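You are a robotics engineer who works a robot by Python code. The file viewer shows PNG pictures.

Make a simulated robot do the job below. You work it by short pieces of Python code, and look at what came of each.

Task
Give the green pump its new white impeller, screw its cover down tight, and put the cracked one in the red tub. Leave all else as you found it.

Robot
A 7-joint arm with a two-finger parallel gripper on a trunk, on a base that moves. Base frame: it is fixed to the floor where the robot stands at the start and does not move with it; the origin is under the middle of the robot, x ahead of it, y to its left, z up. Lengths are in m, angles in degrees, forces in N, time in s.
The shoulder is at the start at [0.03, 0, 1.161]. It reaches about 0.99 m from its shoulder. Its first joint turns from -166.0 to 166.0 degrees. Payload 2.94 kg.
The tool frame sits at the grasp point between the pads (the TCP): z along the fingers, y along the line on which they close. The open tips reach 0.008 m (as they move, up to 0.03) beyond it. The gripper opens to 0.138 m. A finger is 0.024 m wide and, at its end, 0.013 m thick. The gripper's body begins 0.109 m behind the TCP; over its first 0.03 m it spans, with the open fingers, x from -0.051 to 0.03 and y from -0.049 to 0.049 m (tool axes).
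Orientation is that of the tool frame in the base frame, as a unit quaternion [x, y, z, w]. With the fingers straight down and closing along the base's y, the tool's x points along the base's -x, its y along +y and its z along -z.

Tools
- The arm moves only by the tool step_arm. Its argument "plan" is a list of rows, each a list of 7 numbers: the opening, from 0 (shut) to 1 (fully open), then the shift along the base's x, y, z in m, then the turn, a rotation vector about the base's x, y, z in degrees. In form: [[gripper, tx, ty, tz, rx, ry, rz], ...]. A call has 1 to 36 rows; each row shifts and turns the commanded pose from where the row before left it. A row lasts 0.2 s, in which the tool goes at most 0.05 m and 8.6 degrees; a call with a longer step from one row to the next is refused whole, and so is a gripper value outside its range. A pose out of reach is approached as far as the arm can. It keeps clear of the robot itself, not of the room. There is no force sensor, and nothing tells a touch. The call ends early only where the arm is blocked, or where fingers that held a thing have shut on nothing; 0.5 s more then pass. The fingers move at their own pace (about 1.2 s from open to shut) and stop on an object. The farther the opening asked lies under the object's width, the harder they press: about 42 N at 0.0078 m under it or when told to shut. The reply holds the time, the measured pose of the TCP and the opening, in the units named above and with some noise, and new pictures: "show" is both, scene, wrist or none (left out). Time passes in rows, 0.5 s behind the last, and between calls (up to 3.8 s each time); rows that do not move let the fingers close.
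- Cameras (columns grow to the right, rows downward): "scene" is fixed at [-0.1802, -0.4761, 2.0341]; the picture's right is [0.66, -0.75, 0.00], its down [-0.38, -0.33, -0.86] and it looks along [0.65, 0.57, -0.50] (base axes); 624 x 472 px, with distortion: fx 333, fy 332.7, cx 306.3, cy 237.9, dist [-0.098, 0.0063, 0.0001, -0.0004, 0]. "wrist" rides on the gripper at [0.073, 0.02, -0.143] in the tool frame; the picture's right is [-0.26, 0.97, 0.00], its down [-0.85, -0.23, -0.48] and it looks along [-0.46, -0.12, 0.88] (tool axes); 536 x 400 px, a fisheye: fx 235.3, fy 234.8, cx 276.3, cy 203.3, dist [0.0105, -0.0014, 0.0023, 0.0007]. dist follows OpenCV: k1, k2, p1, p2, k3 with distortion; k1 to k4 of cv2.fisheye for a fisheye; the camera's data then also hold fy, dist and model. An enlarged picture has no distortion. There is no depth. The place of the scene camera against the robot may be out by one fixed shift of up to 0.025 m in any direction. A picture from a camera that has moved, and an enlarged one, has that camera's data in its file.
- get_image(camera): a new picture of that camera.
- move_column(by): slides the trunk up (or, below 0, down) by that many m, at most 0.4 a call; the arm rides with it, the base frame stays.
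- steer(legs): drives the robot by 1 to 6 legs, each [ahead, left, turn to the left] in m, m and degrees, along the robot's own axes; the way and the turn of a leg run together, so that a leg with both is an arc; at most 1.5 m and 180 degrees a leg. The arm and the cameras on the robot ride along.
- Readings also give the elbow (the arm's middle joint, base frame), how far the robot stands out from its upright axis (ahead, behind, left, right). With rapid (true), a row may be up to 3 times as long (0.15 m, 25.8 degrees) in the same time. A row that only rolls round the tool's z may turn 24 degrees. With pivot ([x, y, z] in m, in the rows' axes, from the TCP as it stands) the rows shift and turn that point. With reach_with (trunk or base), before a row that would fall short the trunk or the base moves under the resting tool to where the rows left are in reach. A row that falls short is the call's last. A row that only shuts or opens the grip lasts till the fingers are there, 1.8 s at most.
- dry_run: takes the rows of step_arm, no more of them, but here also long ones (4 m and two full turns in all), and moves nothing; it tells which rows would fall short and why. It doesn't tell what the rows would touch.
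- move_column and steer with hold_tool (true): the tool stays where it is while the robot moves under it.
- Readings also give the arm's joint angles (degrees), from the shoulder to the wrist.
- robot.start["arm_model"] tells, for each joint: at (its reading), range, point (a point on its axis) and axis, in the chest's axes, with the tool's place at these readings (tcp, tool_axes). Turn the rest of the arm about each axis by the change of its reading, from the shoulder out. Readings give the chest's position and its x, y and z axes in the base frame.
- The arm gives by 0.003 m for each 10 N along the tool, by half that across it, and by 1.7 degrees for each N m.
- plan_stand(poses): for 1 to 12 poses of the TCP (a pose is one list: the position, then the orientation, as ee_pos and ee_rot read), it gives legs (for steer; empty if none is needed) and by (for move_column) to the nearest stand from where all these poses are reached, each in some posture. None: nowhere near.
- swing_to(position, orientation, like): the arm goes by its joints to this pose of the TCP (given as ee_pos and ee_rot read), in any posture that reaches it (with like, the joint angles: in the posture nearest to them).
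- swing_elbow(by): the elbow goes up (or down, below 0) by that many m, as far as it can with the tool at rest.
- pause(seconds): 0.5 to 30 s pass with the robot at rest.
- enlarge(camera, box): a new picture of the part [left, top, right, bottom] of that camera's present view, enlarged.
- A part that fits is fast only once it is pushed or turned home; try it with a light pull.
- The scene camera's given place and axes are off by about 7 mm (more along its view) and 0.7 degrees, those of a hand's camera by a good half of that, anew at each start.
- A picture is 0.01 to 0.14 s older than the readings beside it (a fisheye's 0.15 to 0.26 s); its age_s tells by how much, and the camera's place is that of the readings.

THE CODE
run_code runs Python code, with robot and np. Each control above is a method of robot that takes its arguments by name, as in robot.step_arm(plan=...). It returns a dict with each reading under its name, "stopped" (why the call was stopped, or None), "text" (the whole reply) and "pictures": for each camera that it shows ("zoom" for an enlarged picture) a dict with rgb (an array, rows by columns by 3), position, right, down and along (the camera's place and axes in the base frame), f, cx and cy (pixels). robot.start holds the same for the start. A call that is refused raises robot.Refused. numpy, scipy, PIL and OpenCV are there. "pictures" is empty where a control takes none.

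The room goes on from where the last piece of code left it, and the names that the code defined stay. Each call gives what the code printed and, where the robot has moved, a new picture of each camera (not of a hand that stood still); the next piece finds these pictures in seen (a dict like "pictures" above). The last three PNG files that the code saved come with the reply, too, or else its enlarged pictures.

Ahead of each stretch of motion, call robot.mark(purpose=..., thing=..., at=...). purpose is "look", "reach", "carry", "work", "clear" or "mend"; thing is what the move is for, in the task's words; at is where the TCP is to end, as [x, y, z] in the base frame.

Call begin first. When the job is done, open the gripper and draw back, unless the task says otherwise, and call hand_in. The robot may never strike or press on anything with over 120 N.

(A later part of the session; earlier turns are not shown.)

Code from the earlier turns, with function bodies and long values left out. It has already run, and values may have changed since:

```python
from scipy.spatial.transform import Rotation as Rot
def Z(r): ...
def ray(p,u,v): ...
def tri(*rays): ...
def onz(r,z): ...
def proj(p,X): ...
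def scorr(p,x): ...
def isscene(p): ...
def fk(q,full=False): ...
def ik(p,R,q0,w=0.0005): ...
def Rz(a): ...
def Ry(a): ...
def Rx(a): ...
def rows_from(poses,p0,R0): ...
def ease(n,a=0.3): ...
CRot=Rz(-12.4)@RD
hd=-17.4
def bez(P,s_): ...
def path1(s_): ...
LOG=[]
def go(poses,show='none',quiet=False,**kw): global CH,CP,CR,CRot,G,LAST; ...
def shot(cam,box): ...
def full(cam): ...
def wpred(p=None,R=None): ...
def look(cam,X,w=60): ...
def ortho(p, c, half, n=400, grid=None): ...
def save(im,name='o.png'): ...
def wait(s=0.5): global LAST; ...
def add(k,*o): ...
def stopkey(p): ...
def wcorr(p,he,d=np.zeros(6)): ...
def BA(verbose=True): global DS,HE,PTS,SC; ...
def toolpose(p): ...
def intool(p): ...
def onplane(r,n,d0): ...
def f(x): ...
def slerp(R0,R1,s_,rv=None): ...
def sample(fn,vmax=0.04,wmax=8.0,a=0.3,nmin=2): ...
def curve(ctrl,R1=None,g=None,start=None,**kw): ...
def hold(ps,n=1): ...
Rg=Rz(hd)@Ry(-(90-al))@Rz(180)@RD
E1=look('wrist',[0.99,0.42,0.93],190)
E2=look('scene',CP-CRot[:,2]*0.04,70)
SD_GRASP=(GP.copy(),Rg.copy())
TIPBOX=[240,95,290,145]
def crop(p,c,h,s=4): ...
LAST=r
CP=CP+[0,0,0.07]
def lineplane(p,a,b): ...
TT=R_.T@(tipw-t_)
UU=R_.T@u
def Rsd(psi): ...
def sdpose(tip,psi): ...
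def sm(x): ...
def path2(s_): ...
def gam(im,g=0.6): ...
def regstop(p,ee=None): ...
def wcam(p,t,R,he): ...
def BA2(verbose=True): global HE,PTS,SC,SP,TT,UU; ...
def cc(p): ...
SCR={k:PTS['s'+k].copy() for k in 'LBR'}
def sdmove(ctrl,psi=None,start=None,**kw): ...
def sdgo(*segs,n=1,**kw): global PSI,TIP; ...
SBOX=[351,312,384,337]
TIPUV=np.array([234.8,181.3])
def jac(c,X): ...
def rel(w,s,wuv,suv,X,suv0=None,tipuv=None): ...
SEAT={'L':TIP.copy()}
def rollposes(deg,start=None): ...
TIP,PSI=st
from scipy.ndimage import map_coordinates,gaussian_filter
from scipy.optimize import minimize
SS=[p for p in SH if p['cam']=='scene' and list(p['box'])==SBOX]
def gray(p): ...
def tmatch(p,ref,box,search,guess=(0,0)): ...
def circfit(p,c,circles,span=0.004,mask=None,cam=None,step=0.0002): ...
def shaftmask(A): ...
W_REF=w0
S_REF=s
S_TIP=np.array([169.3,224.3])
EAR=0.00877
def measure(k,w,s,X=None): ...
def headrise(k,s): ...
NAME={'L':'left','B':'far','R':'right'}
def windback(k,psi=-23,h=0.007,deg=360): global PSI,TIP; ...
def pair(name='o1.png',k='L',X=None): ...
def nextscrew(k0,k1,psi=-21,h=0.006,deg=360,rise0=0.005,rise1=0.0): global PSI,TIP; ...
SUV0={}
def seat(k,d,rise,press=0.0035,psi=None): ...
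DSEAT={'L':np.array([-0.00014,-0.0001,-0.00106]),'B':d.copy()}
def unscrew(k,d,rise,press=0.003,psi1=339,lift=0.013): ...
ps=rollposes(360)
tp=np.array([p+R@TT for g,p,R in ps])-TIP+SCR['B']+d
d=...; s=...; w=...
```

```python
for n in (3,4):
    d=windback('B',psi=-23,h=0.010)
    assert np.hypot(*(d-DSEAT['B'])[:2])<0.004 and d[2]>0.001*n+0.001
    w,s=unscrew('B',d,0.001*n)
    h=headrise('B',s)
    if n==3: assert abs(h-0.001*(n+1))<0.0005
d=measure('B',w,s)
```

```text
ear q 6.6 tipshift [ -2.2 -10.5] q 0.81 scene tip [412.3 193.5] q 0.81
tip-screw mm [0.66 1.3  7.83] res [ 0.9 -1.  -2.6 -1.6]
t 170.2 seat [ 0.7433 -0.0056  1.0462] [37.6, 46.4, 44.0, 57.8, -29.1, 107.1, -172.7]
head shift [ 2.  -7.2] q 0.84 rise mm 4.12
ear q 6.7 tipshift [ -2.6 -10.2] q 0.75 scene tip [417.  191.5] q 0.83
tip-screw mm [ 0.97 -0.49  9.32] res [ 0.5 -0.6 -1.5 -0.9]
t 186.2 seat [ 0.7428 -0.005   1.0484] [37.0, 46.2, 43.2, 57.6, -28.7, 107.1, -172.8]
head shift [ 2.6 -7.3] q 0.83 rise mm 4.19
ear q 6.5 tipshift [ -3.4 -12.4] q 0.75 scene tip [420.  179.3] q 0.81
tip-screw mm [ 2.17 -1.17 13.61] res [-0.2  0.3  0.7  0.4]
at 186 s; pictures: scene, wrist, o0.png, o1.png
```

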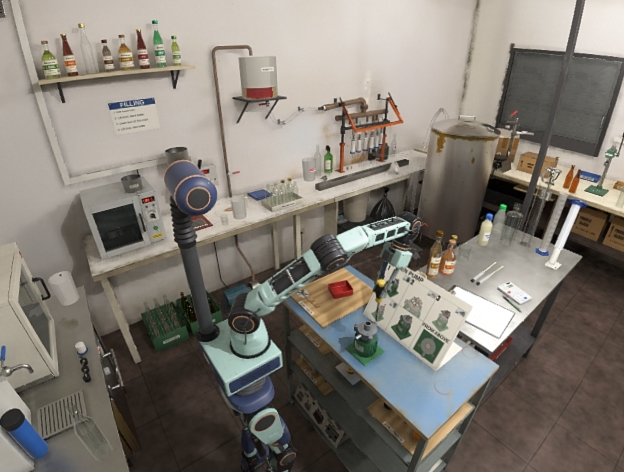

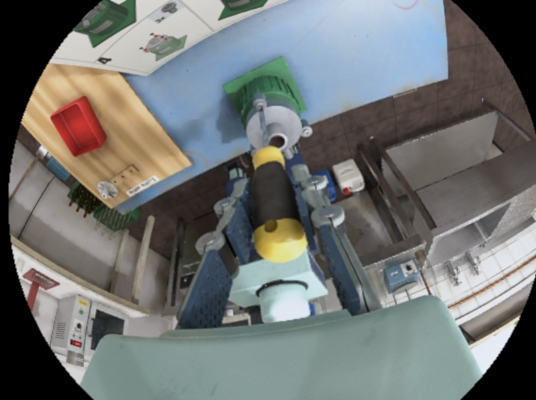

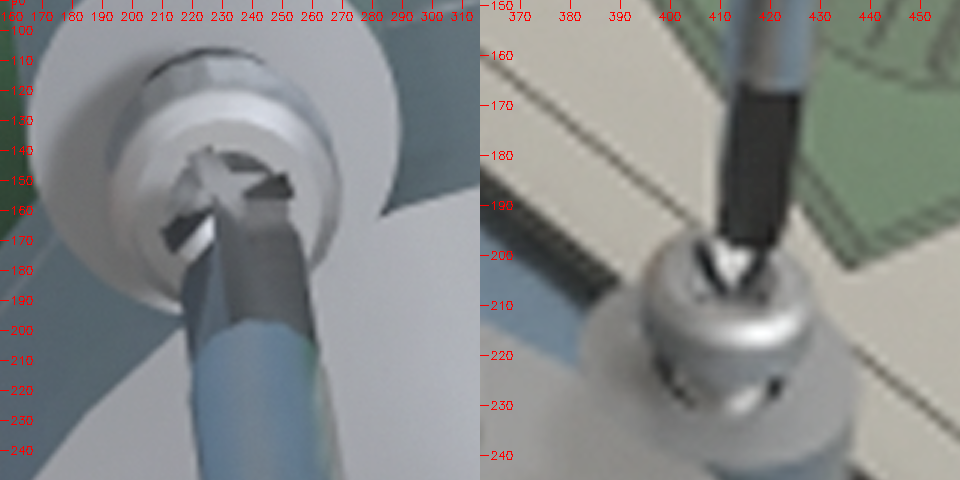

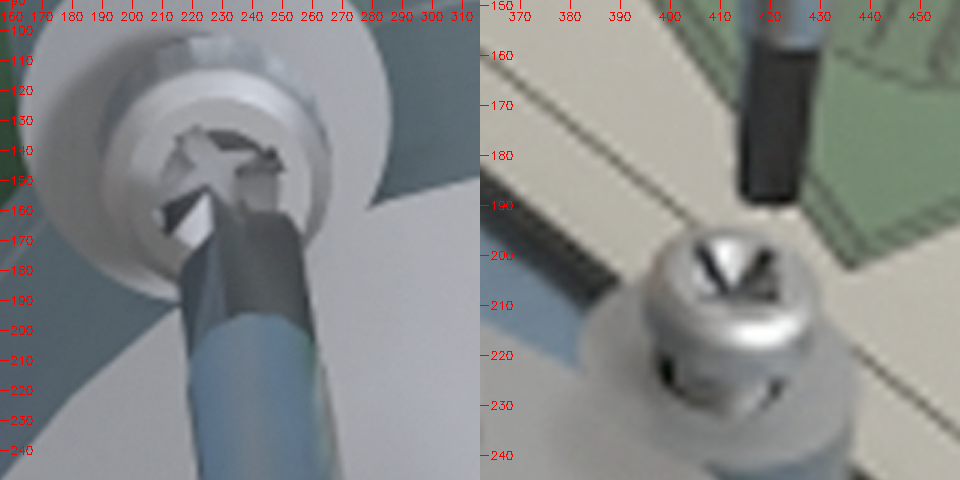

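```python
w,s=nextscrew('B','R',h=0.004)
d=measure('R',w,s)
```

```text
t 192.0 pos [ 0.6775 -0.0361  1.203 ] err mm [ 2.1 -2.  -9.6] rot err [-0.09  0.05 -0.21] op 0.0325 q [  1.4  35.  -34.4  74.9   8.7  94.7 153.9] chz 1.2316 None
ear q 6.3 tipshift [ -3.1 -12.4] q 0.83 scene tip [353.8 378.7] q 0.86
tip-screw mm [0.81 1.22 3.94] res [ 0.7 -0.8 -1.9 -1.2]
at 192 s; pictures: scene, wrist, o0.png
```

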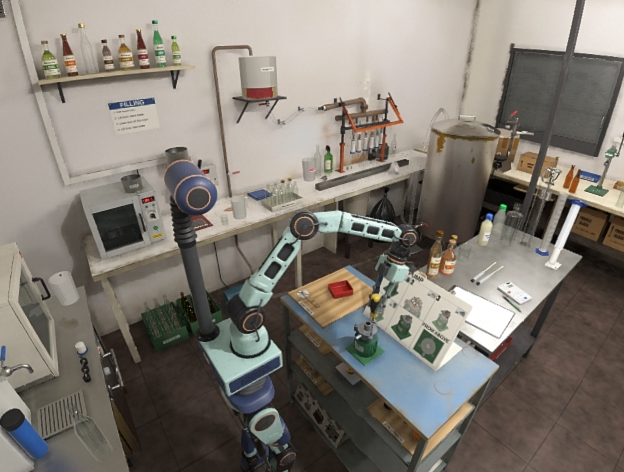

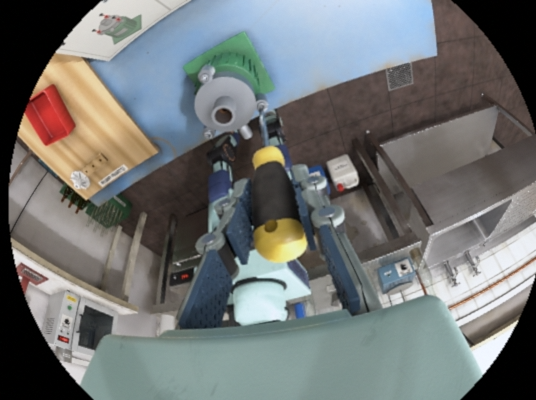

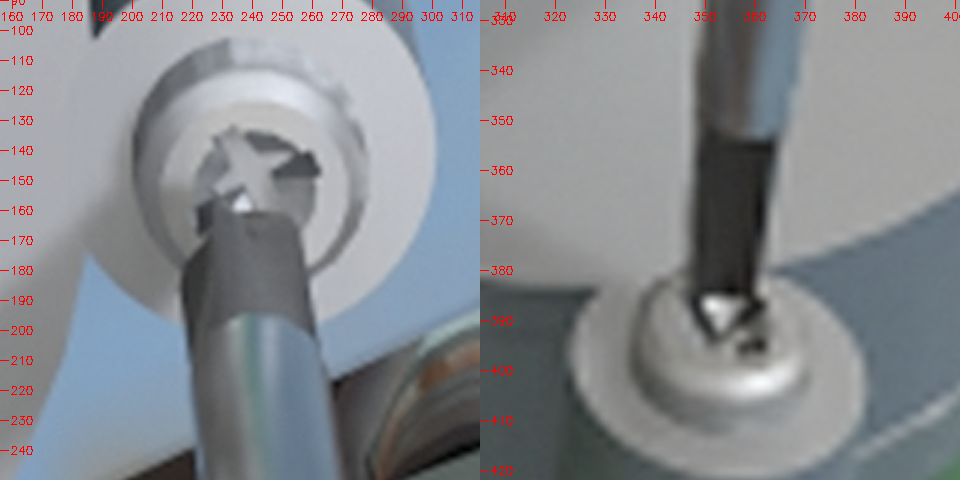

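```python
for i,l in enumerate(LOG):
    CH,CR=l['ch'],l['cr']
    print(i,l['t'],((l['p']-l['cp'])*1e3).round(1),((fk(l['q'])[0]-l['cp'])*1e3).round(1),np.degrees(Rot.from_matrix(l['R']@l['cR'].T).as_rotvec()).round(1),l['ch'],l['q'][6])
```

```text
0 5.6 [ 0.4 -1.5 -0.6] [-0.7 -1.3 -0.4] [-0.   0.1  0.1] [0.2843 0.2641 1.161 ] -71.8
1 8.6 [ 0.9 -3.1 -1. ] [ 0.8 -3.  -1.4] [-0.3 -0.1 -0.4] [0.2844 0.2641 1.161 ] -70.2
2 9.1 [ 1.6 -3.6 -1.3] [ 0.5 -3.6 -1.5] [-0.1 -0.1 -0.3] [0.2844 0.2642 1.161 ] -70.5
3 11.5 [ 0.4  0.6 -0.8] [-1.1  0.1 -1.1] [ 0.2  0.3 -0.1] [0.2844 0.2642 1.1608] -35.4
4 14.2 [ 1.7 -2.  -0.5] [ 0.2 -1.6 -1.5] [0.2 0.  0. ] [0.284  0.264  1.1608] -32.3
5 23.2 [ 2.1 -2.2 -1. ] [ 1.3 -2.6 -0.9] [ 0.1 -0.1  0.1] [0.2849 0.2631 1.2325] 83.1
6 27.4 [ 2.1 -0.1 -1.4] [ 0.7 -1.8  0.2] [ 0.2 -0.   0.3] [0.2847 0.2632 1.2327] 172.4
7 28.6 [ 0.  -1.8 -1.7] [ 0.4 -2.7 -0.9] [-0.1  0.3  0.2] [0.2847 0.2631 1.2323] 173.1
8 29.8 [ 0.8 -1.   2.2] [ 0.7 -2.5  2.4] [0.1 0.4 0.2] [0.2845 0.2635 1.2325] 172.3
9 33.9 [ 3.1 -0.7  2.8] [ 1.9 -1.2  1.8] [-0.1  0.4 -0.6] [0.2841 0.2646 1.2315] 58.2
10 40.3 [ 1.4 -0.7 -0.6] [ 1.1 -2.1  0.9] [ 0.2  0.3 -0.1] [0.2846 0.2643 1.2315] -172.3
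11 41.2 [ 3.4 -2.2 -1.1] [ 2.5 -2.9  0.8] [-0.1 -0.2 -0.2] [0.2852 0.2634 1.2316] -172.7
12 45.8 [ 2.3 -1.2 -1.4] [ 2.  -2.9 -0.8] [-0.1 -0.   0. ] [0.2851 0.2634 1.2316] 164.2
13 53.5 [ 1.1 -1.9  2.3] [ 1.4 -1.6  2.6] [ 0.3 -0.  -0.3] [0.2842 0.265  1.2321] -114.8
14 57.1 [ 2.9 -2.2 -2.2] [ 2.8 -2.6 -1.2] [-0.2  0.1 -0.3] [0.2854 0.2637 1.2314] -172.1
15 61.9 [ 2.3 -2.3 -2.1] [ 2.2 -2.3 -2.2] [-0.1 -0.   0.1] [0.2853 0.2639 1.2315] 164.2
16 69.4 [ 2.6 -1.4 -0.1] [ 2.5 -3.   0.1] [-0.1 -0.1 -0.4] [0.2856 0.2638 1.2315] -114.7
17 73.2 [ 3.2 -2.1 -1.5] [ 2.1 -2.  -1. ] [-0.1 -0.1 -0.3] [0.2855 0.2639 1.2309] -172.5
18 77.7 [ 1.2 -3.2 -2.5] [ 1.4 -3.4 -2.9] [-0.2  0.  -0.1] [0.2854 0.2638 1.2311] 164.5
19 85.3 [ 1.3 -3.8 -0.8] [ 1.6 -3.7 -1.3] [ 0.2 -0.5 -0.2] [0.2849 0.264  1.2312] -115.4
20 89.1 [ 1.8 -2.6 -4.7] [ 1.7 -3.6 -3.3] [-0.1 -0.1 -0.3] [0.2854 0.2638 1.2317] -172.7
21 93.7 [ 2.3 -1.5 -3.8] [ 2.5 -1.7 -3.9] [-0.   0.1 -0.5] [0.2856 0.2638 1.2319] 164.8
22 101.3 [ 2.4 -3.9 -0.7] [ 0.9 -1.8 -1.2] [ 0.4 -0.1 -0.5] [0.2836 0.2656 1.2324] -114.6
23 105.0 [ 2.  -2.7 -5.5] [ 2.4 -3.2 -4.7] [-0.2  0.1 -0.7] [0.2855 0.2637 1.231 ] -171.7
24 110.7 [-0.1 -3.6 -4.9] [-0.4 -2.9 -6.4] [-0.2 -0.1 -0.2] [0.2848 0.2644 1.2306] 160.9
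25 112.0 [ 0.3 -1.3 -2.2] [ 1.8 -1.8 -2. ] [-0.3  0.1 -0.8] [0.2854 0.2644 1.2308] 161.6
26 119.5 [ 3.3 -4.3 -1.1] [ 3.5 -3.3 -1.7] [-0.   0.4 -0.8] [0.2856 0.2644 1.2307] -127.5
27 122.6 [ 3.7 -1.6 -7. ] [ 2.8 -1.1 -7.7] [ 0.1 -0.1 -0.4] [0.2852 0.2645 1.2301] -172.8
28 127.1 [ 2.9 -1.7 -5.3] [ 2.4 -1.1 -6.2] [-0.2  0.  -0.3] [0.2855 0.2647 1.2315] 162.0
29 134.8 [ 2.6 -3.8 -4.7] [ 3.1 -3.8 -4. ] [ 0.4 -0.2 -0.2] [0.285  0.2634 1.2307] -105.1
30 138.5 [ 1.  -2.7 -7.4] [ 2.1 -2.6 -7.5] [-0.2 -0.2 -0.3] [0.2853 0.2628 1.2313] -172.5
31 143.1 [ 1.9 -3.4 -6.8] [ 1.3 -3.9 -7.7] [-0.2  0.1 -0.5] [0.2844 0.2637 1.2295] 162.2
32 150.8 [ 0.9 -3.7 -3.8] [ 1.2 -3.5 -3.6] [-0.  -0.3 -0.3] [0.2843 0.2638 1.2304] -105.0
33 154.5 [ 3.1 -3.3 -7.4] [ 2.1 -3.3 -7.7] [-0.3 -0.   0.1] [0.2849 0.264  1.2307] -172.7
34 159.0 [ 1.7 -3.1 -8.3] [ 2.4 -1.1 -7.8] [-0.2  0.1 -0.1] [0.2852 0.2646 1.2322] 161.4
35 166.6 [ 2.7 -3.2 -5.9] [ 2.  -3.1 -4.8] [ 0.2 -0.  -0.5] [0.2843 0.2643 1.2314] -104.8
36 170.2 [ 1.9 -4.  -9.5] [ 1.8 -3.3 -8.8] [-0.3  0.1 -0.3] [0.2848 0.2641 1.2313] -172.7
37 174.8 [ 2.6 -1.8 -8.8] [ 2.7 -2.2 -8.9] [-0.3  0.3 -0.2] [0.2852 0.2642 1.2309] 161.7
38 182.6 [ 1.6 -2.5 -7.2] [ 2.4 -3.  -5.4] [-0.1 -0.2 -0.2] [0.2844 0.2639 1.2328] -104.5
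39 186.2 [  3.8  -2.6 -10.3] [  4.3  -3.  -10.6] [-0.7  0.  -0.2] [0.2858 0.2638 1.2308] -172.8
40 192.0 [ 2.1 -2.  -9.6] [ 2.3 -2.7 -9.1] [-0.1  0.1 -0.2] [0.285  0.2635 1.2316] 153.9
at 192 s; pictures: none, as the robot has not moved
```

```python
def rows_from(poses,p0,R0):
    rows=[];p0=np.round(p0,4)
    for g,p,R in poses:
        p=np.round(p,4)
        rows.append([round(float(g),4),*[round(float(x),4) for x in p-p0],*[round(float(x),4) for x in np.degrees(Rot.from_matrix(R@R0.T).as_rotvec())]]);p0,R0=p,R
    return rows
dz=np.array([0.0022,-0.0025,-0.0095]);CP=CP+dz;TIP=TIP+dz
OFF=SCR['R']+d-TIP;print(OFF)
w,s=seat('R',d-[0.0005,0.0003,0],0.0)
d=measure('R',w,s)
```

```text
[ 0.0011  0.0001 -0.0009]
t 193.2 pos [ 0.6763 -0.0382  1.1988] err mm [-0.9 -0.6  4.2] rot err [ 0.13 -0.1  -0.14] op 0.0325 q [  1.8  35.2 -34.3  75.3   9.   93.9 153.6] chz 1.2327 None
ear q 5.9 tipshift [  1.  -12.6] q 0.92 scene tip [354.2 391.6] q 0.86
tip-screw mm [ 0.17 -0.36 -0.34] res [ 0.1 -0.1 -0.3 -0.2]
at 193 s; pictures: scene, wrist, o1.png
```

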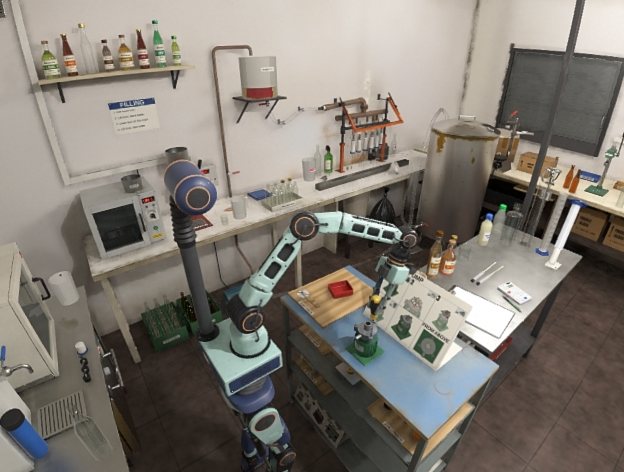

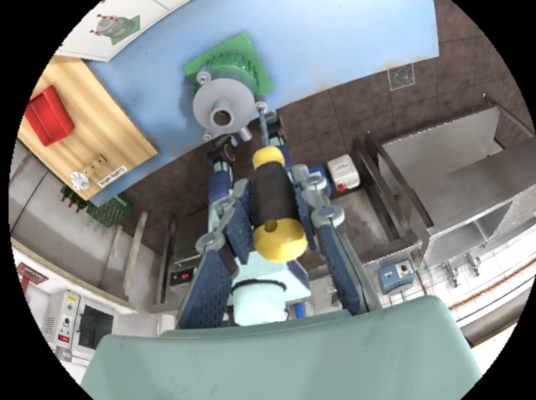

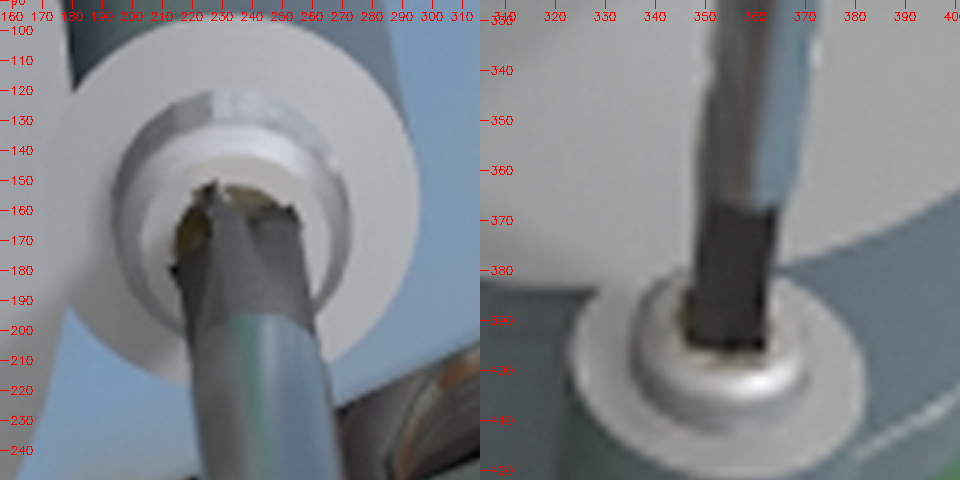

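```python
def polyline(P,step=1.5):
    pts=[];nr=[]
    for a,b in zip(P[:-1],P[1:]):
        a=np.array(a,float);b=np.array(b,float);L=np.linalg.norm(b-a);t=(b-a)/L
        for x in np.arange(0,L,step): pts.append(a+t*x);nr.append([-t[1],t[0]])
    return np.array(pts),np.array(nr)
_c=[polyline(P) for P in ([(254,180),(260,215),(269,265)],[(216,198),(219,222),(224,265)],[(220,219),(224,213.5),(229,210),(235,207),(243,206.7),(250,207.5),(255,210.5),(260,215)])]
CPTS=np.vstack([c[0] for c in _c]);CNR=np.vstack([c[1] for c in _c])
def contourfit(p,pts,nr,gx,gy):
    im=gaussian_filter(p['rgb'].astype(np.float32),(0.7,0.7,0))
    def sc(d):
        A=pts+d+nr*1.2;B=pts+d-nr*1.2
        return np.sqrt(np.sqrt(sum((map_coordinates(im[...,k],[A[:,1],A[:,0]],order=1)-map_coordinates(im[...,k],[B[:,1],B[:,0]],order=1))**2 for k in range(3)))).mean()
    b=max((sc(np.array([x,y])),x,y) for x in gx for y in gy);x0=np.array(b[1:],float)
    o=minimize(lambda d:-sc(d),x0,method='Nelder-Mead',options=dict(initial_simplex=x0+np.array([[0,0],[.5,0],[0,.5]]),xatol=.02))
    return o.x,-o.fun
TB=contourfit(W_REF,CPTS,CNR,range(-5,6),range(-5,6))[0];print(TB)
def tipshift(w):
    d_,q=contourfit(w,CPTS,CNR,range(-14,15),range(-35,30));return d_-TB,q
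def measure(k,w,s,X=None):
    global DT
    X=SCR[k] if X is None else X
    dt,q1=tipshift(w);DT=dt
    e_,q=circfit(w,X-[0,0,0.004],[(EAR,0)],0.005,lambda A:shaftmask(A-dt),step=0.0003)
    wuv=proj(cc(w),e_+[0,0,0.004])
    gs=proj(cc(s),TIP+OFF)-S_TIP
    ds,q2=tmatch(s,S_REF,(160,185,184,218),22,gs)
    print('ear q %.1f tipshift'%q,dt.round(1),'q %.2f scene tip'%q1,(S_TIP+ds).round(1),'q %.2f'%q2)
    return rel(w,s,wuv,S_TIP+ds,X,tipuv=TIPUV+dt)
d=measure('R',w,s);DSEAT['R']=d.copy()
GRIPPT=TT-0.145*UU
def retip(dt):
    global TT,UU,TIP
    o,dd=ray(wcam(W_REF,np.zeros(3),np.eye(3),HE),*(TIPUV+dt))
    b=dd@(o-GRIPPT);c_=(o-GRIPPT)@(o-GRIPPT)-0.145**2;T=o+dd*(-b+np.sqrt(b*b-c_))
    print('TT change',((T-TT)*1e3).round(1));TT=T;TIP=CP+CRot@TT
t0=TIP.copy();retip(DT);OFF=OFF-(TIP-t0)
w,s=unscrew('R',None,0)
d=measure('R',w,s);h=headrise('R',s)
ps=rollposes(360);tp=np.array([p+R@TT for g,p,R in ps])-TIP+SCR['R']+d
print('gap inlet',(np.hypot(*(tp-PTS['inlet'])[:,:2].T)-0.018).round(3));print((tp[:,2]-SCR['L'][2]).round(3))
```

```text
[0.1406 0.261 ]
ear q 5.9 tipshift [  0.7 -12.8] q 6.49 scene tip [354.2 391.6] q 0.86
tip-screw mm [ 0.19 -0.36 -0.36] res [ 0.1 -0.1 -0.2 -0.2]
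TT change [ 1.5  0.6 -0.6]
t 203.6 seat [ 0.6707 -0.0358  1.0339] [55.3, 41.4, 55.9, 74.7, -32.3, 102.4, -172.6]
ear q 5.9 tipshift [  0.4 -14.9] q 6.72 scene tip [356.4 374.5] q 0.88
tip-screw mm [-0.67 -1.67  7.95] res [-0.8  0.9  2.1  1.3]
head shift [ 1.5 -0.4] q 0.85 rise mm 1.19
gap inlet [0.033 0.044 0.061 0.08  0.095 0.106 0.112 0.113 0.11  0.103 0.092 0.077 0.06  0.041 0.023 0.013 0.018 0.027 0.03 ]
[0.008 0.009 0.012 0.017 0.024 0.031 0.038 0.044 0.046 0.046 0.043 0.038 0.031 0.024 0.017 0.011 0.009 0.008 0.008]
at 204 s; pictures: scene, wrist, o1.png
```

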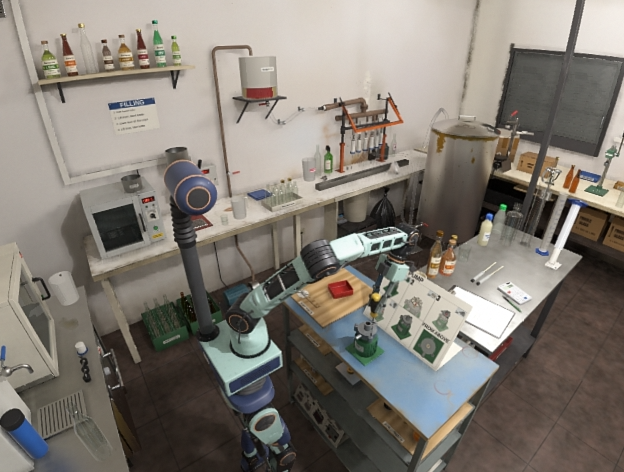

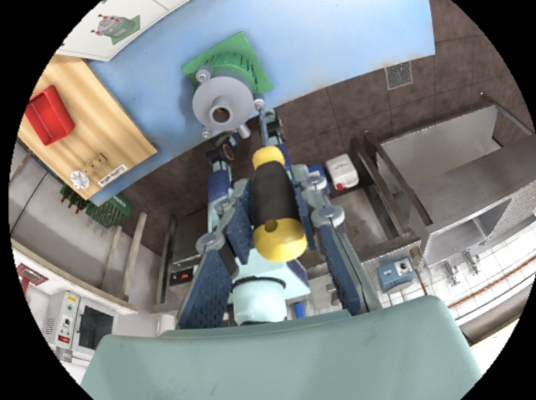

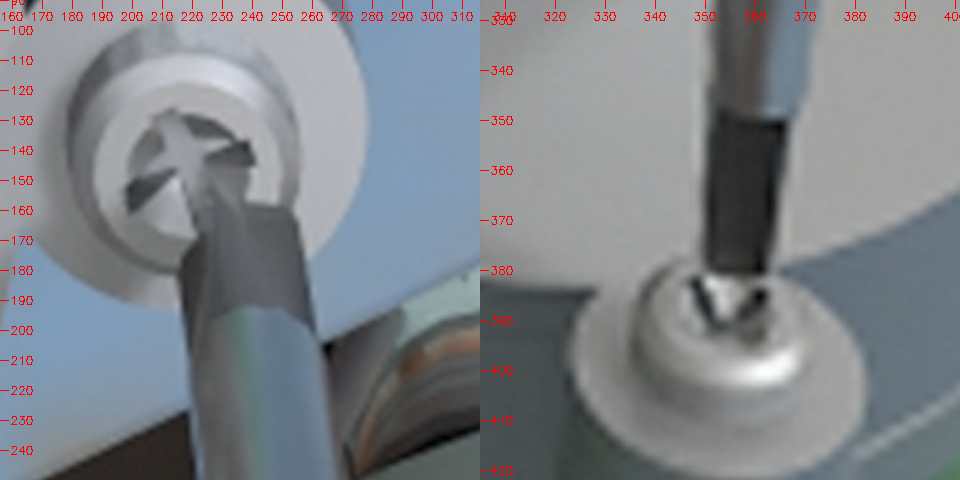

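```python
SIDE={'L':np.zeros(3),'B':np.zeros(3),'R':np.array([-0.007,-0.002,0.002])}
def unscrew(k,d,rise,press=0.003,psi1=339,lift=0.013):
    T=TIP.copy() if d is None else TIP+DSEAT[k]+[0,0,rise-press]-d
    up=min((psi1-PSI)/360*0.001,0.0043-rise)
    robot.mark(purpose='work',thing=NAME[k]+' cover screw: unscrew',at=list(sdpose(T,psi1)[1]))
    H=np.r_[T[:2],TIP[2]];U=T+[0,0,up+lift]
    segs=[] if d is None else [([H,H,T],None,dict(nmin=4))]
    sdgo(*segs,([T+[0,0,up]],psi1,dict(wmax=8.5,a=0.06)),([U,U,U+SIDE[k]],None,dict(nmin=4)),quiet=True)
    SEAT[k]=T+[0,0,up];print('t',LAST['time'],'seat',SEAT[k],LAST['joint angles'],((LOG[-1]['p']-CP)*1e3).round(1))
    return pair(k=k)
robot.mark(purpose='work',thing='right cover screw: wind the wrist back for the next stroke',at=list(CP))
p1,st=sdmove([TIP+SIDE['R']],None,nmin=2)
ps=rollposes(360,p1[-1])
p2,st=sdmove([SEAT['R']+[0,0,0.009]],-23,start=(st[0],PSI-360),nmin=3)
go(hold(p1+ps+p2),quiet=True);TIP,PSI=st
w,s=pair('o0.png','R');d=measure('R',w,s)
for n in (1,2,3,4):
    if n>1: d=windback('R',psi=-23,h=0.009)
    assert np.hypot(*(d-DSEAT['R'])[:2])<0.004 and d[2]>0.001*n+0.001
    w,s=unscrew('R',d,0.001*n)
    h=headrise('R',s)
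    if n<4: assert abs(h-0.001*(n+1))<0.0005
d=measure('R',w,s)
save(s['rgb'],'o2.png')
```

```text
ear q 5.8 tipshift [  0.9 -14.9] q 6.96 scene tip [360.5 385.7] q 0.88
tip-screw mm [-1.26 -2.59  5.17] res [ 0.4 -0.5 -1.2 -0.8]
t 220.4 seat [ 0.6722 -0.0336  1.0363] [56.4, 41.2, 57.2, 74.9, -32.7, 102.9, -172.5] [ 0.7 -0.9 -0.6]
head shift [ 1.8 -2.6] q 0.86 rise mm 2.13
ear q 5.9 tipshift [ -0.3 -20.3] q 6.28 scene tip [360.4 366.8] q 0.88
tip-screw mm [3.2  0.14 7.42] res [ 0.1 -0.1 -0.3 -0.2]
t 237.2 seat [ 0.6692 -0.0341  1.0376] [57.1, 40.4, 57.3, 75.8, -32.5, 102.5, -172.6] [-0.6 -1.1  0.5]
head shift [ 2.  -5.4] q 0.63 rise mm 3.29
ear q 5.9 tipshift [ -0.2 -23. ] q 6.91 scene tip [361.4 374.5] q 0.89
tip-screw mm [-0.42 -2.32  8.83] res [ 0.1 -0.1 -0.3 -0.2]
t 253.3 seat [ 0.6698 -0.0321  1.0384] [57.0, 40.3, 57.2, 75.9, -32.3, 102.4, -172.5] [ 0.8 -0.2 -0.3]
head shift [ 2.5 -7. ] q 0.81 rise mm 3.98
ear q 6.0 tipshift [ -0.5 -29. ] q 6.70 scene tip [358.  366.4] q 0.88
tip-screw mm [ 0.6   0.21 10.06] res [ 0.7 -0.8 -1.9 -1.2]
t 269.4 seat [ 0.6694 -0.0327  1.0383] [57.0, 40.4, 57.0, 75.7, -32.0, 102.4, -172.5] [ 0.9  0.  -0.4]
head shift [ 1.7 -7.7] q 0.67 rise mm 4.30
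ear q 7.2 tipshift [ -0.1 -28.9] q 6.97 scene tip [352.4 370.7] q 0.88
tip-screw mm [-5.26 -2.   13.9 ] res [-0.2  0.2  0.6  0.3]
at 269 s; pictures: scene, wrist, o0.png, o1.png, o2.png
```

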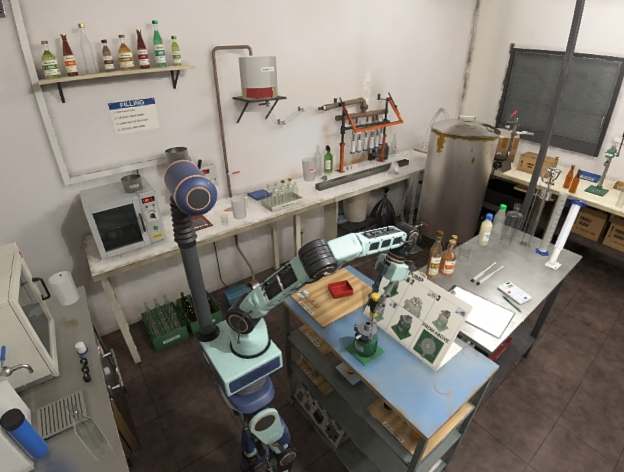

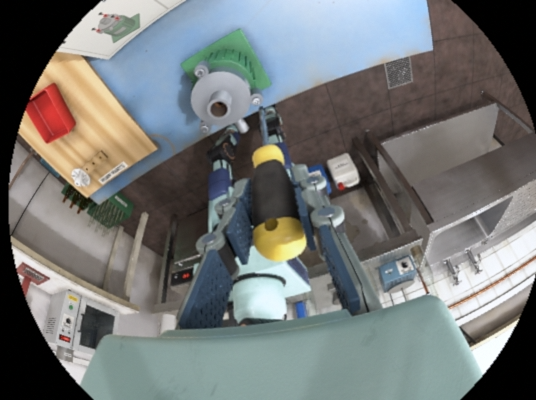

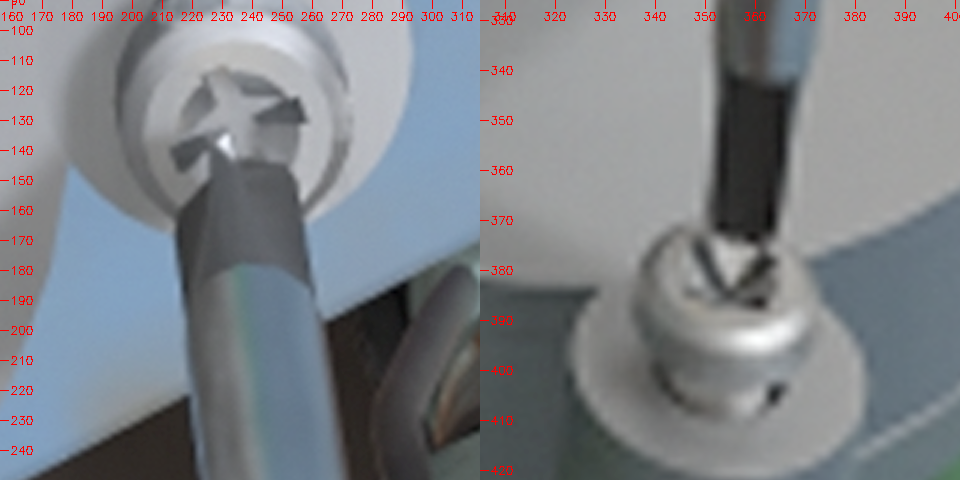

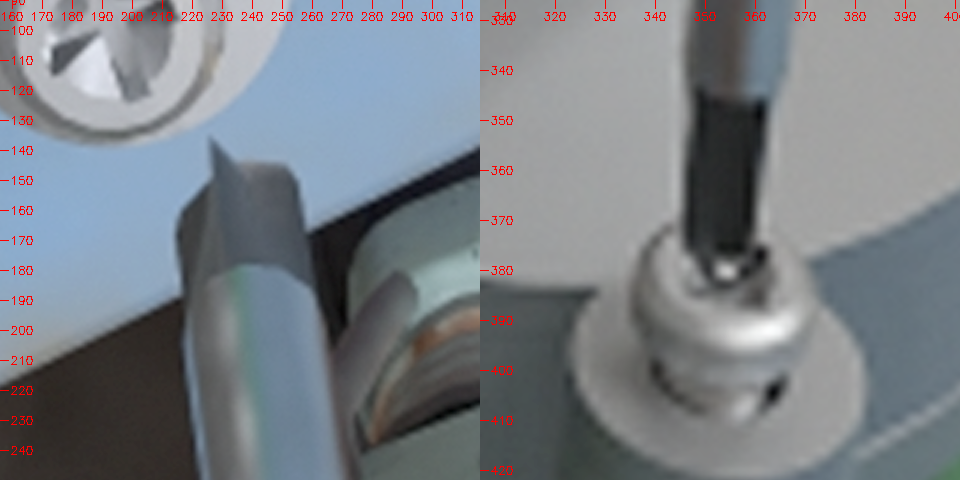

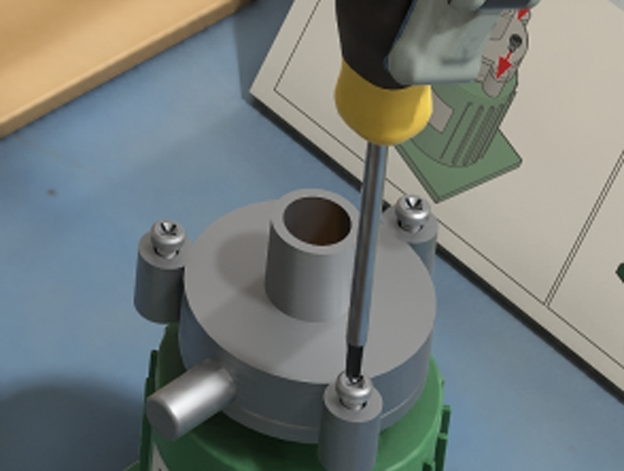

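```python
S_LOOSE=s
retip(DT);print(np.degrees(np.arctan2(*(TT-GRIPPT)[[0,2]])))
Rp=Rz(hd)@Ry(1.0)@Rz(-hd)@Rg
GPt=SD_GRASP[0]+[0.0012,-0.002,-0.0006]   # where the TCP really stood at the grasp
P_a=CP.copy();R_a=CRot.copy();P_e=GPt+[0,0,0.001]
def path3(s_):
    p=bez([P_a,P_a+[0,0,0.09],[0.72,0.20,1.32],[0.93,0.43,1.16],P_e+[0,0,0.06],P_e],s_)
    return 0.0,p,slerp(R_a,Rp,sm((s_-0.15)/0.72))
ps=sample(path3,vmax=0.04,a=0.25);print(len(ps))
for g,p,R in ps[::2]: print(p,p+R@TT)
print(robot.dry_run(plan=rows_from(ps,CP,CRot))['text'])
```

```text
TT change [ 2.   0.6 -0.8]
22.94760775919878
34
[ 0.6688 -0.0365  1.216 ] [ 0.6642 -0.036   1.0543]
[ 0.6691 -0.0355  1.224 ] [ 0.6644 -0.035   1.0623]
[ 0.6707 -0.0291  1.2383] [ 0.6661 -0.0286  1.0766]
[ 0.6766 -0.0098  1.2551] [ 0.672  -0.0093  1.0934]
[0.691  0.0301 1.2679] [0.6881 0.03   1.1061]
[0.7148 0.0852 1.2692] [0.7257 0.0805 1.1079]
[0.7457 0.1472 1.2578] [0.7814 0.1345 1.1006]
[0.7815 0.2106 1.2347] [0.848  0.1882 1.089 ]
[0.8195 0.2707 1.2015] [0.917  0.2389 1.0764]
[0.8566 0.3236 1.1606] [0.98   0.2844 1.0635]
[0.89   0.3666 1.1145] [1.0309 0.3228 1.0482]
[0.9171 0.3981 1.0665] [1.0673 0.3524 1.0273]
[0.9365 0.418  1.0198] [1.0901 0.3719 0.9983]
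[0.9472 0.4273 0.9806] [1.1013 0.3812 0.9632]
[0.951  0.4299 0.9555] [1.1051 0.3838 0.9381]
[0.9519 0.4303 0.9416] [1.106  0.3842 0.9242]
[0.952  0.4303 0.9356] [1.1061 0.3842 0.9182]
every row is in reach
at 269 s; pictures: scene, wrist
```

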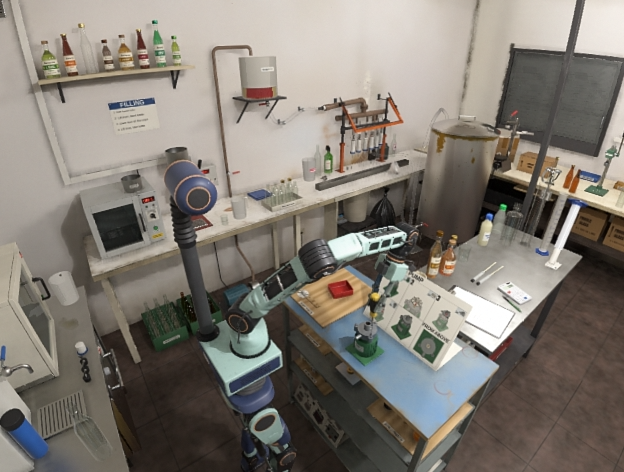

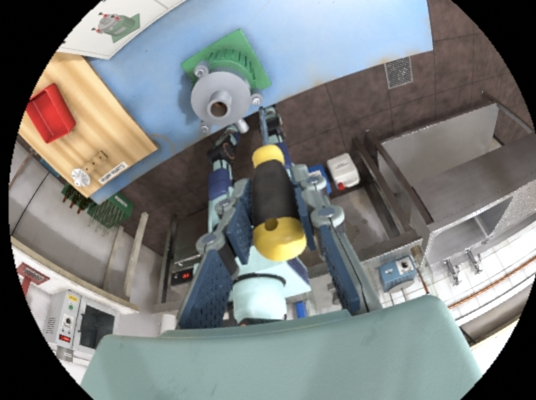

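```python
robot.mark(purpose='carry',thing='screwdriver back to its place on the board',at=list(P_e))
r=go(hold(ps));print(r['elbow'])
I1=shot('wrist',E1['box']);I2=shot('scene',E2['box']);I3=shot('wrist',TIPBOX)
```

```text
t 276.4 pos [0.9534 0.4298 0.9343] err mm [ 1.4 -0.5 -0.6] rot err [ 0.45 -0.1  -0.48] op 0.032 q [ -21.8   66.    27.4  100.5 -132.    69.6  -31. ] chz 1.233 None
[0.6498, 0.3264, 1.3514]
at 276 s; pictures: scene, wrist, 239_zoom.png, 240_zoom.png, 241_zoom.png
```

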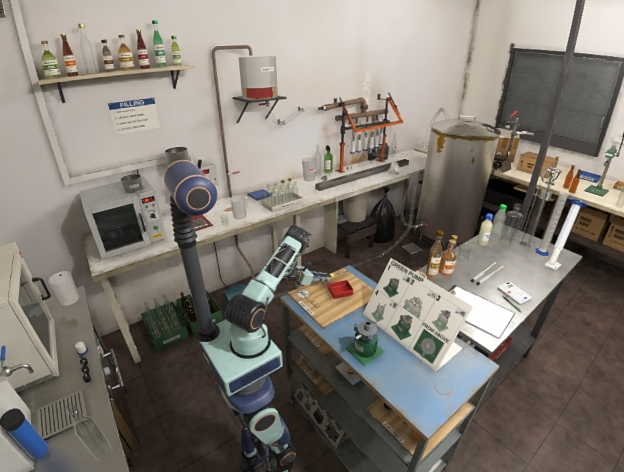

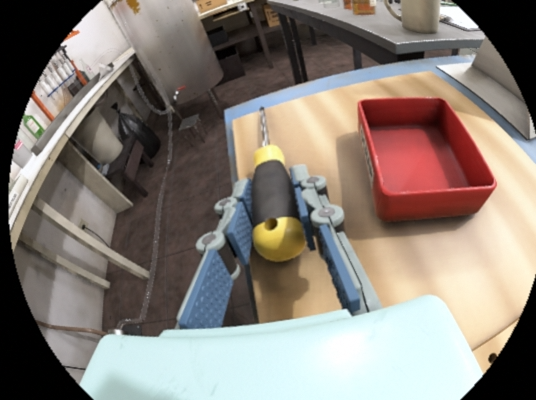

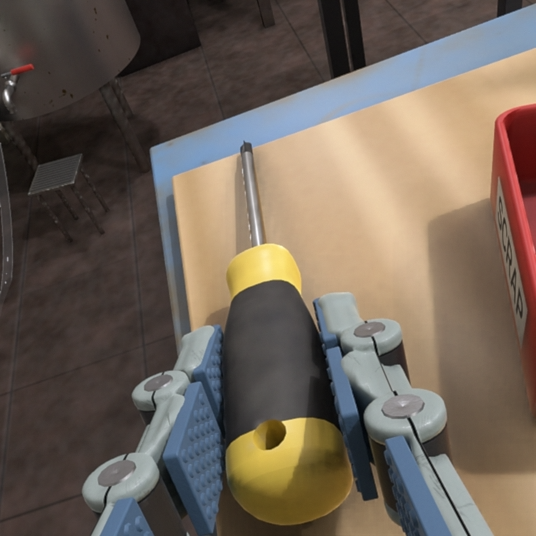

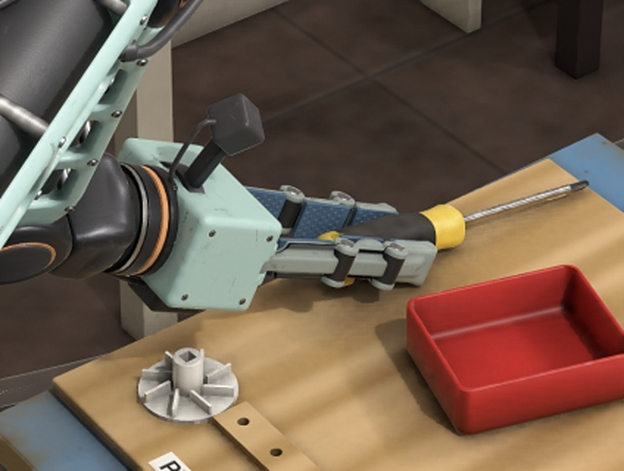

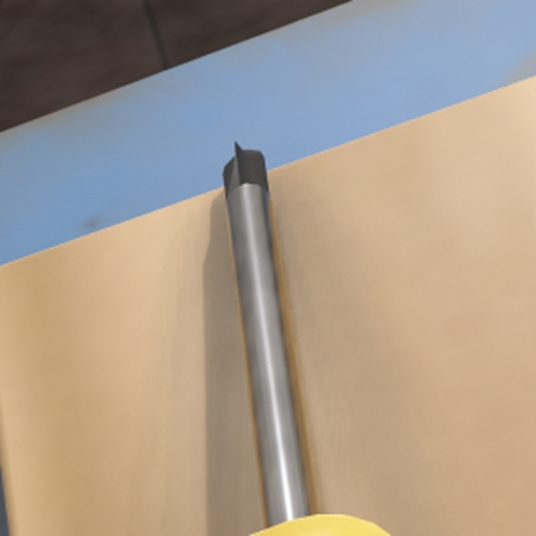

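```python
def Rdn(psi): return Rz(psi)@np.diag([1.,-1,-1])
PC=(SCR['L']+SCR['B']+SCR['R'])/3;print(PC,PTS['inlet'])
robot.mark(purpose='clear',thing='screwdriver',at=list(CP+[0,0,0.03]))
p_=CP-[0,0,0.0008]
ps=[(0.2,p_,CRot),(0.25,p_,CRot),(0.3,p_,CRot),(0.38,p_,CRot)]
P_a=p_.copy();R_a=CRot.copy();P_e=np.array([PC[0],PC[1],1.105])
def path4(s_):
    p=bez([P_a,P_a+[-0.01,0,0.10],[0.86,0.36,1.2],P_e+[0.0,0.02,0.10],P_e],s_)
    return 0.38,p,slerp(R_a,Rdn(290),sm((s_-0.08)/0.8))
p2=sample(path4,vmax=0.045,a=0.25);print(len(p2))
txt=robot.dry_run(plan=rows_from(ps+p2,CP,CRot))['text'];print(txt)
assert 'every row' in txt
go(ps,quiet=True)
robot.mark(purpose='reach',thing='pump cover',at=[PC[0],PC[1],1.071])
go(hold(p2))
J1=look('wrist',PC,190);J2=shot('scene',[345,300,390,340]);J3=shot('scene',[312,260,356,296])
```

```text
[0.7004 0.0001 1.0365] [ 0.7006 -0.0001  1.0612]
26
every row is in reach
t 283.3 pos [0.6996 0.0004 1.1044] err mm [-0.8  0.3 -0.6] rot err [-0.25  0.04 -0.72] op 0.052 q [  61.6   29.7   52.   105.4  -27.5   58.3 -119.9] chz 1.2322 None
at 283 s; pictures: scene, wrist, 246_zoom.png, 247_zoom.png, 248_zoom.png
```

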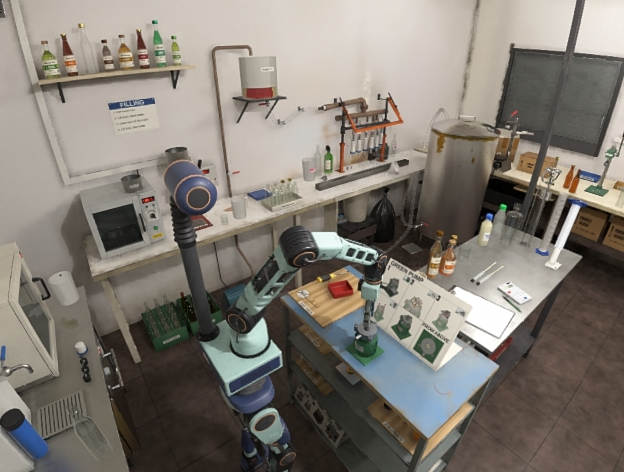

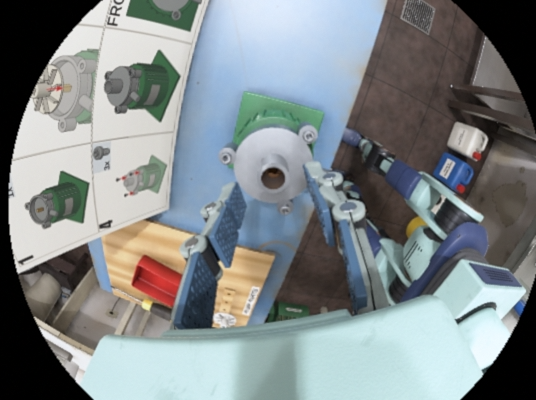

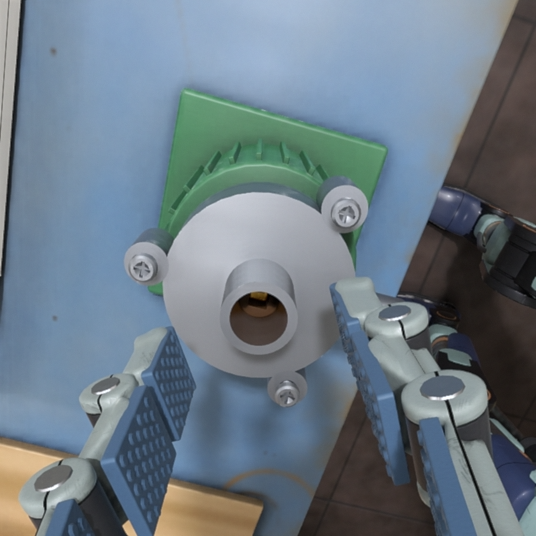

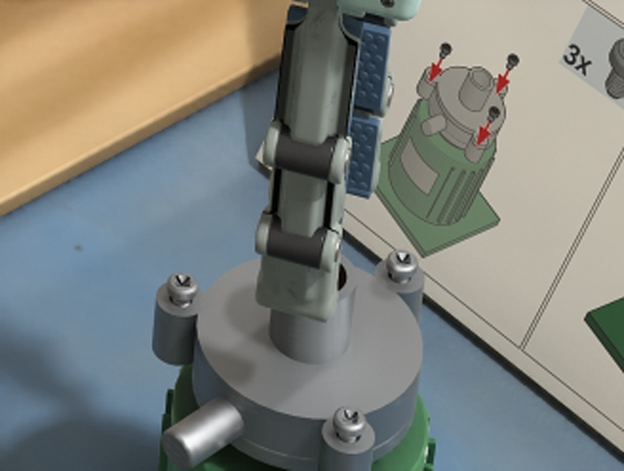

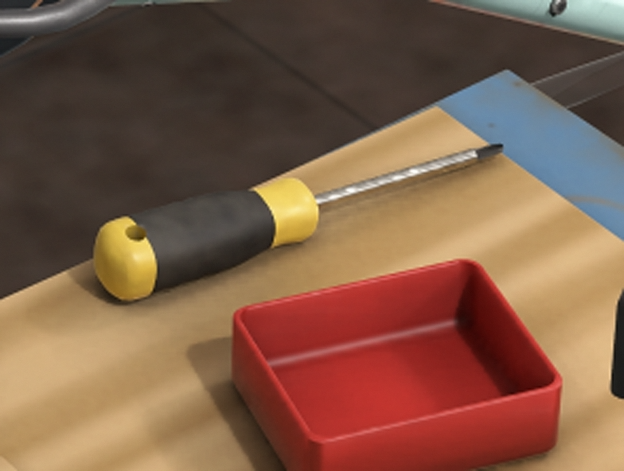

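```python
def ccmd(p): return wcam(p,p['cp'],p['cR'],HE)
for r_ in (0.0138,0.014,0.0142,0.0145):
    c,q=circfit(J1,PTS['inlet'],[(r_,0)],0.004,cam=ccmd(J1),step=0.0004);print(r_,c,q,CRot.T@(c-CP))
for r_ in (0.038,0.0385,0.039,0.0395):
    c,q=circfit(J1,PC-[0,0,0.004],[(r_,0)],0.004,cam=ccmd(J1),step=0.0004);print(r_,c,q,CRot.T@(c-CP))
c0=wcam(J1,np.zeros(3),np.eye(3),HE)
print([onplane(ray(c0,*uv),[0,1,0],-0.026) for uv in [(173,327),(196,386)]],[onplane(ray(c0,*uv),[0,1,0],0.026) for uv in [(330,286),(343,350)]])
J4=look('wrist',PTS['inlet'],50);save(gam(J4['rgb']),'o1.png')
```

```text
0.0138 [ 0.701  -0.0007  1.0612] 4.995025634765625 [ 0.0009 -0.0003  0.0438]
0.014 [ 0.701  -0.0007  1.0612] 5.185322284698486 [ 0.001  -0.0003  0.0438]
0.0142 [ 0.7011 -0.0008  1.0612] 4.969069957733154 [ 0.0011 -0.0004  0.0438]
0.0145 [0.7042 0.0027 1.0612] 4.22298002243042 [-0.0012 -0.0046  0.0438]
0.038 [ 0.7015 -0.0019  1.0325] 5.452713966369629 [ 0.0022 -0.0004  0.0725]
0.0385 [ 0.7012 -0.0009  1.0325] 6.7644734382629395 [ 0.0012 -0.0005  0.0725]
0.039 [ 0.7011 -0.0007  1.0325] 7.408919334411621 [ 0.001  -0.0004  0.0725]
0.0395 [ 0.7006 -0.0002  1.0325] 5.985467433929443 [ 0.0004 -0.0001  0.0725]
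[array([ 0.0121, -0.026 ,  0.0272]), array([-0.0111, -0.026 ,  0.0278])] [array([0.02  , 0.026 , 0.0051]), array([-0.0108,  0.026 ,  0.027 ])]
at 283 s; pictures: o1.png
```

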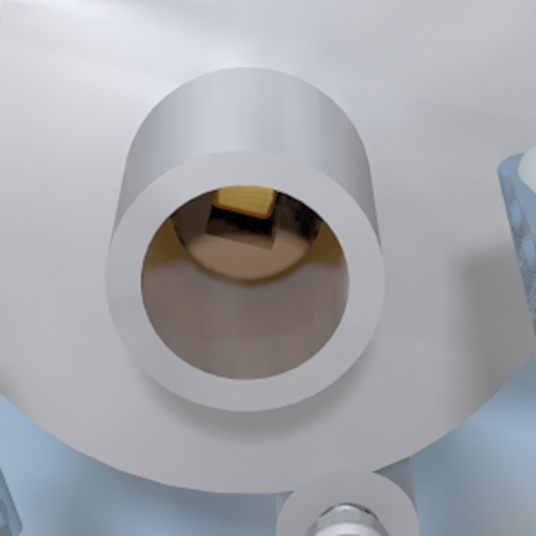

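```python
CG=np.array([0.7008,-0.0004,1.069])
robot.mark(purpose='reach',thing='pump cover',at=list(CG))
ps=curve([CG+[0,0,0.02],CG],None,0.30,vmax=0.012)
go(hold(ps+[(0.0,CG,CRot)]))
K1=look('wrist',PC,200);K2=shot('scene',SBOX)
robot.mark(purpose='carry',thing='pump cover with its loose screws',at=[0.675,-0.17,0.94])
go(hold(curve([CG+[0,0,0.014]],nmin=6)))
K3=shot('wrist',K1['box']);K4=shot('scene',SBOX)
save(np.hstack([K1['rgb'],K3['rgb']]),'o1.png');save(np.hstack([K2['rgb'],K4['rgb']]),'o2.png')
```

```text
t 285.5 pos [ 0.7005 -0.0014  1.0689] err mm [-0.3 -1.  -0.1] rot err [-0.19  0.13 -0.72] op 0.0275 q [  59.4   33.    49.1  107.2  -30.8   54.  -117.8] chz 1.2322 None
t 287.1 pos [ 0.7012 -0.0013  1.0814] err mm [ 0.4 -0.9 -1.6] rot err [-0.19  0.13 -0.72] op 0.0275 q [  60.1   31.8   50.1  106.3  -29.5   55.7 -118.8] chz 1.2322 None
at 287 s; pictures: scene, wrist, o1.png, o2.png
```

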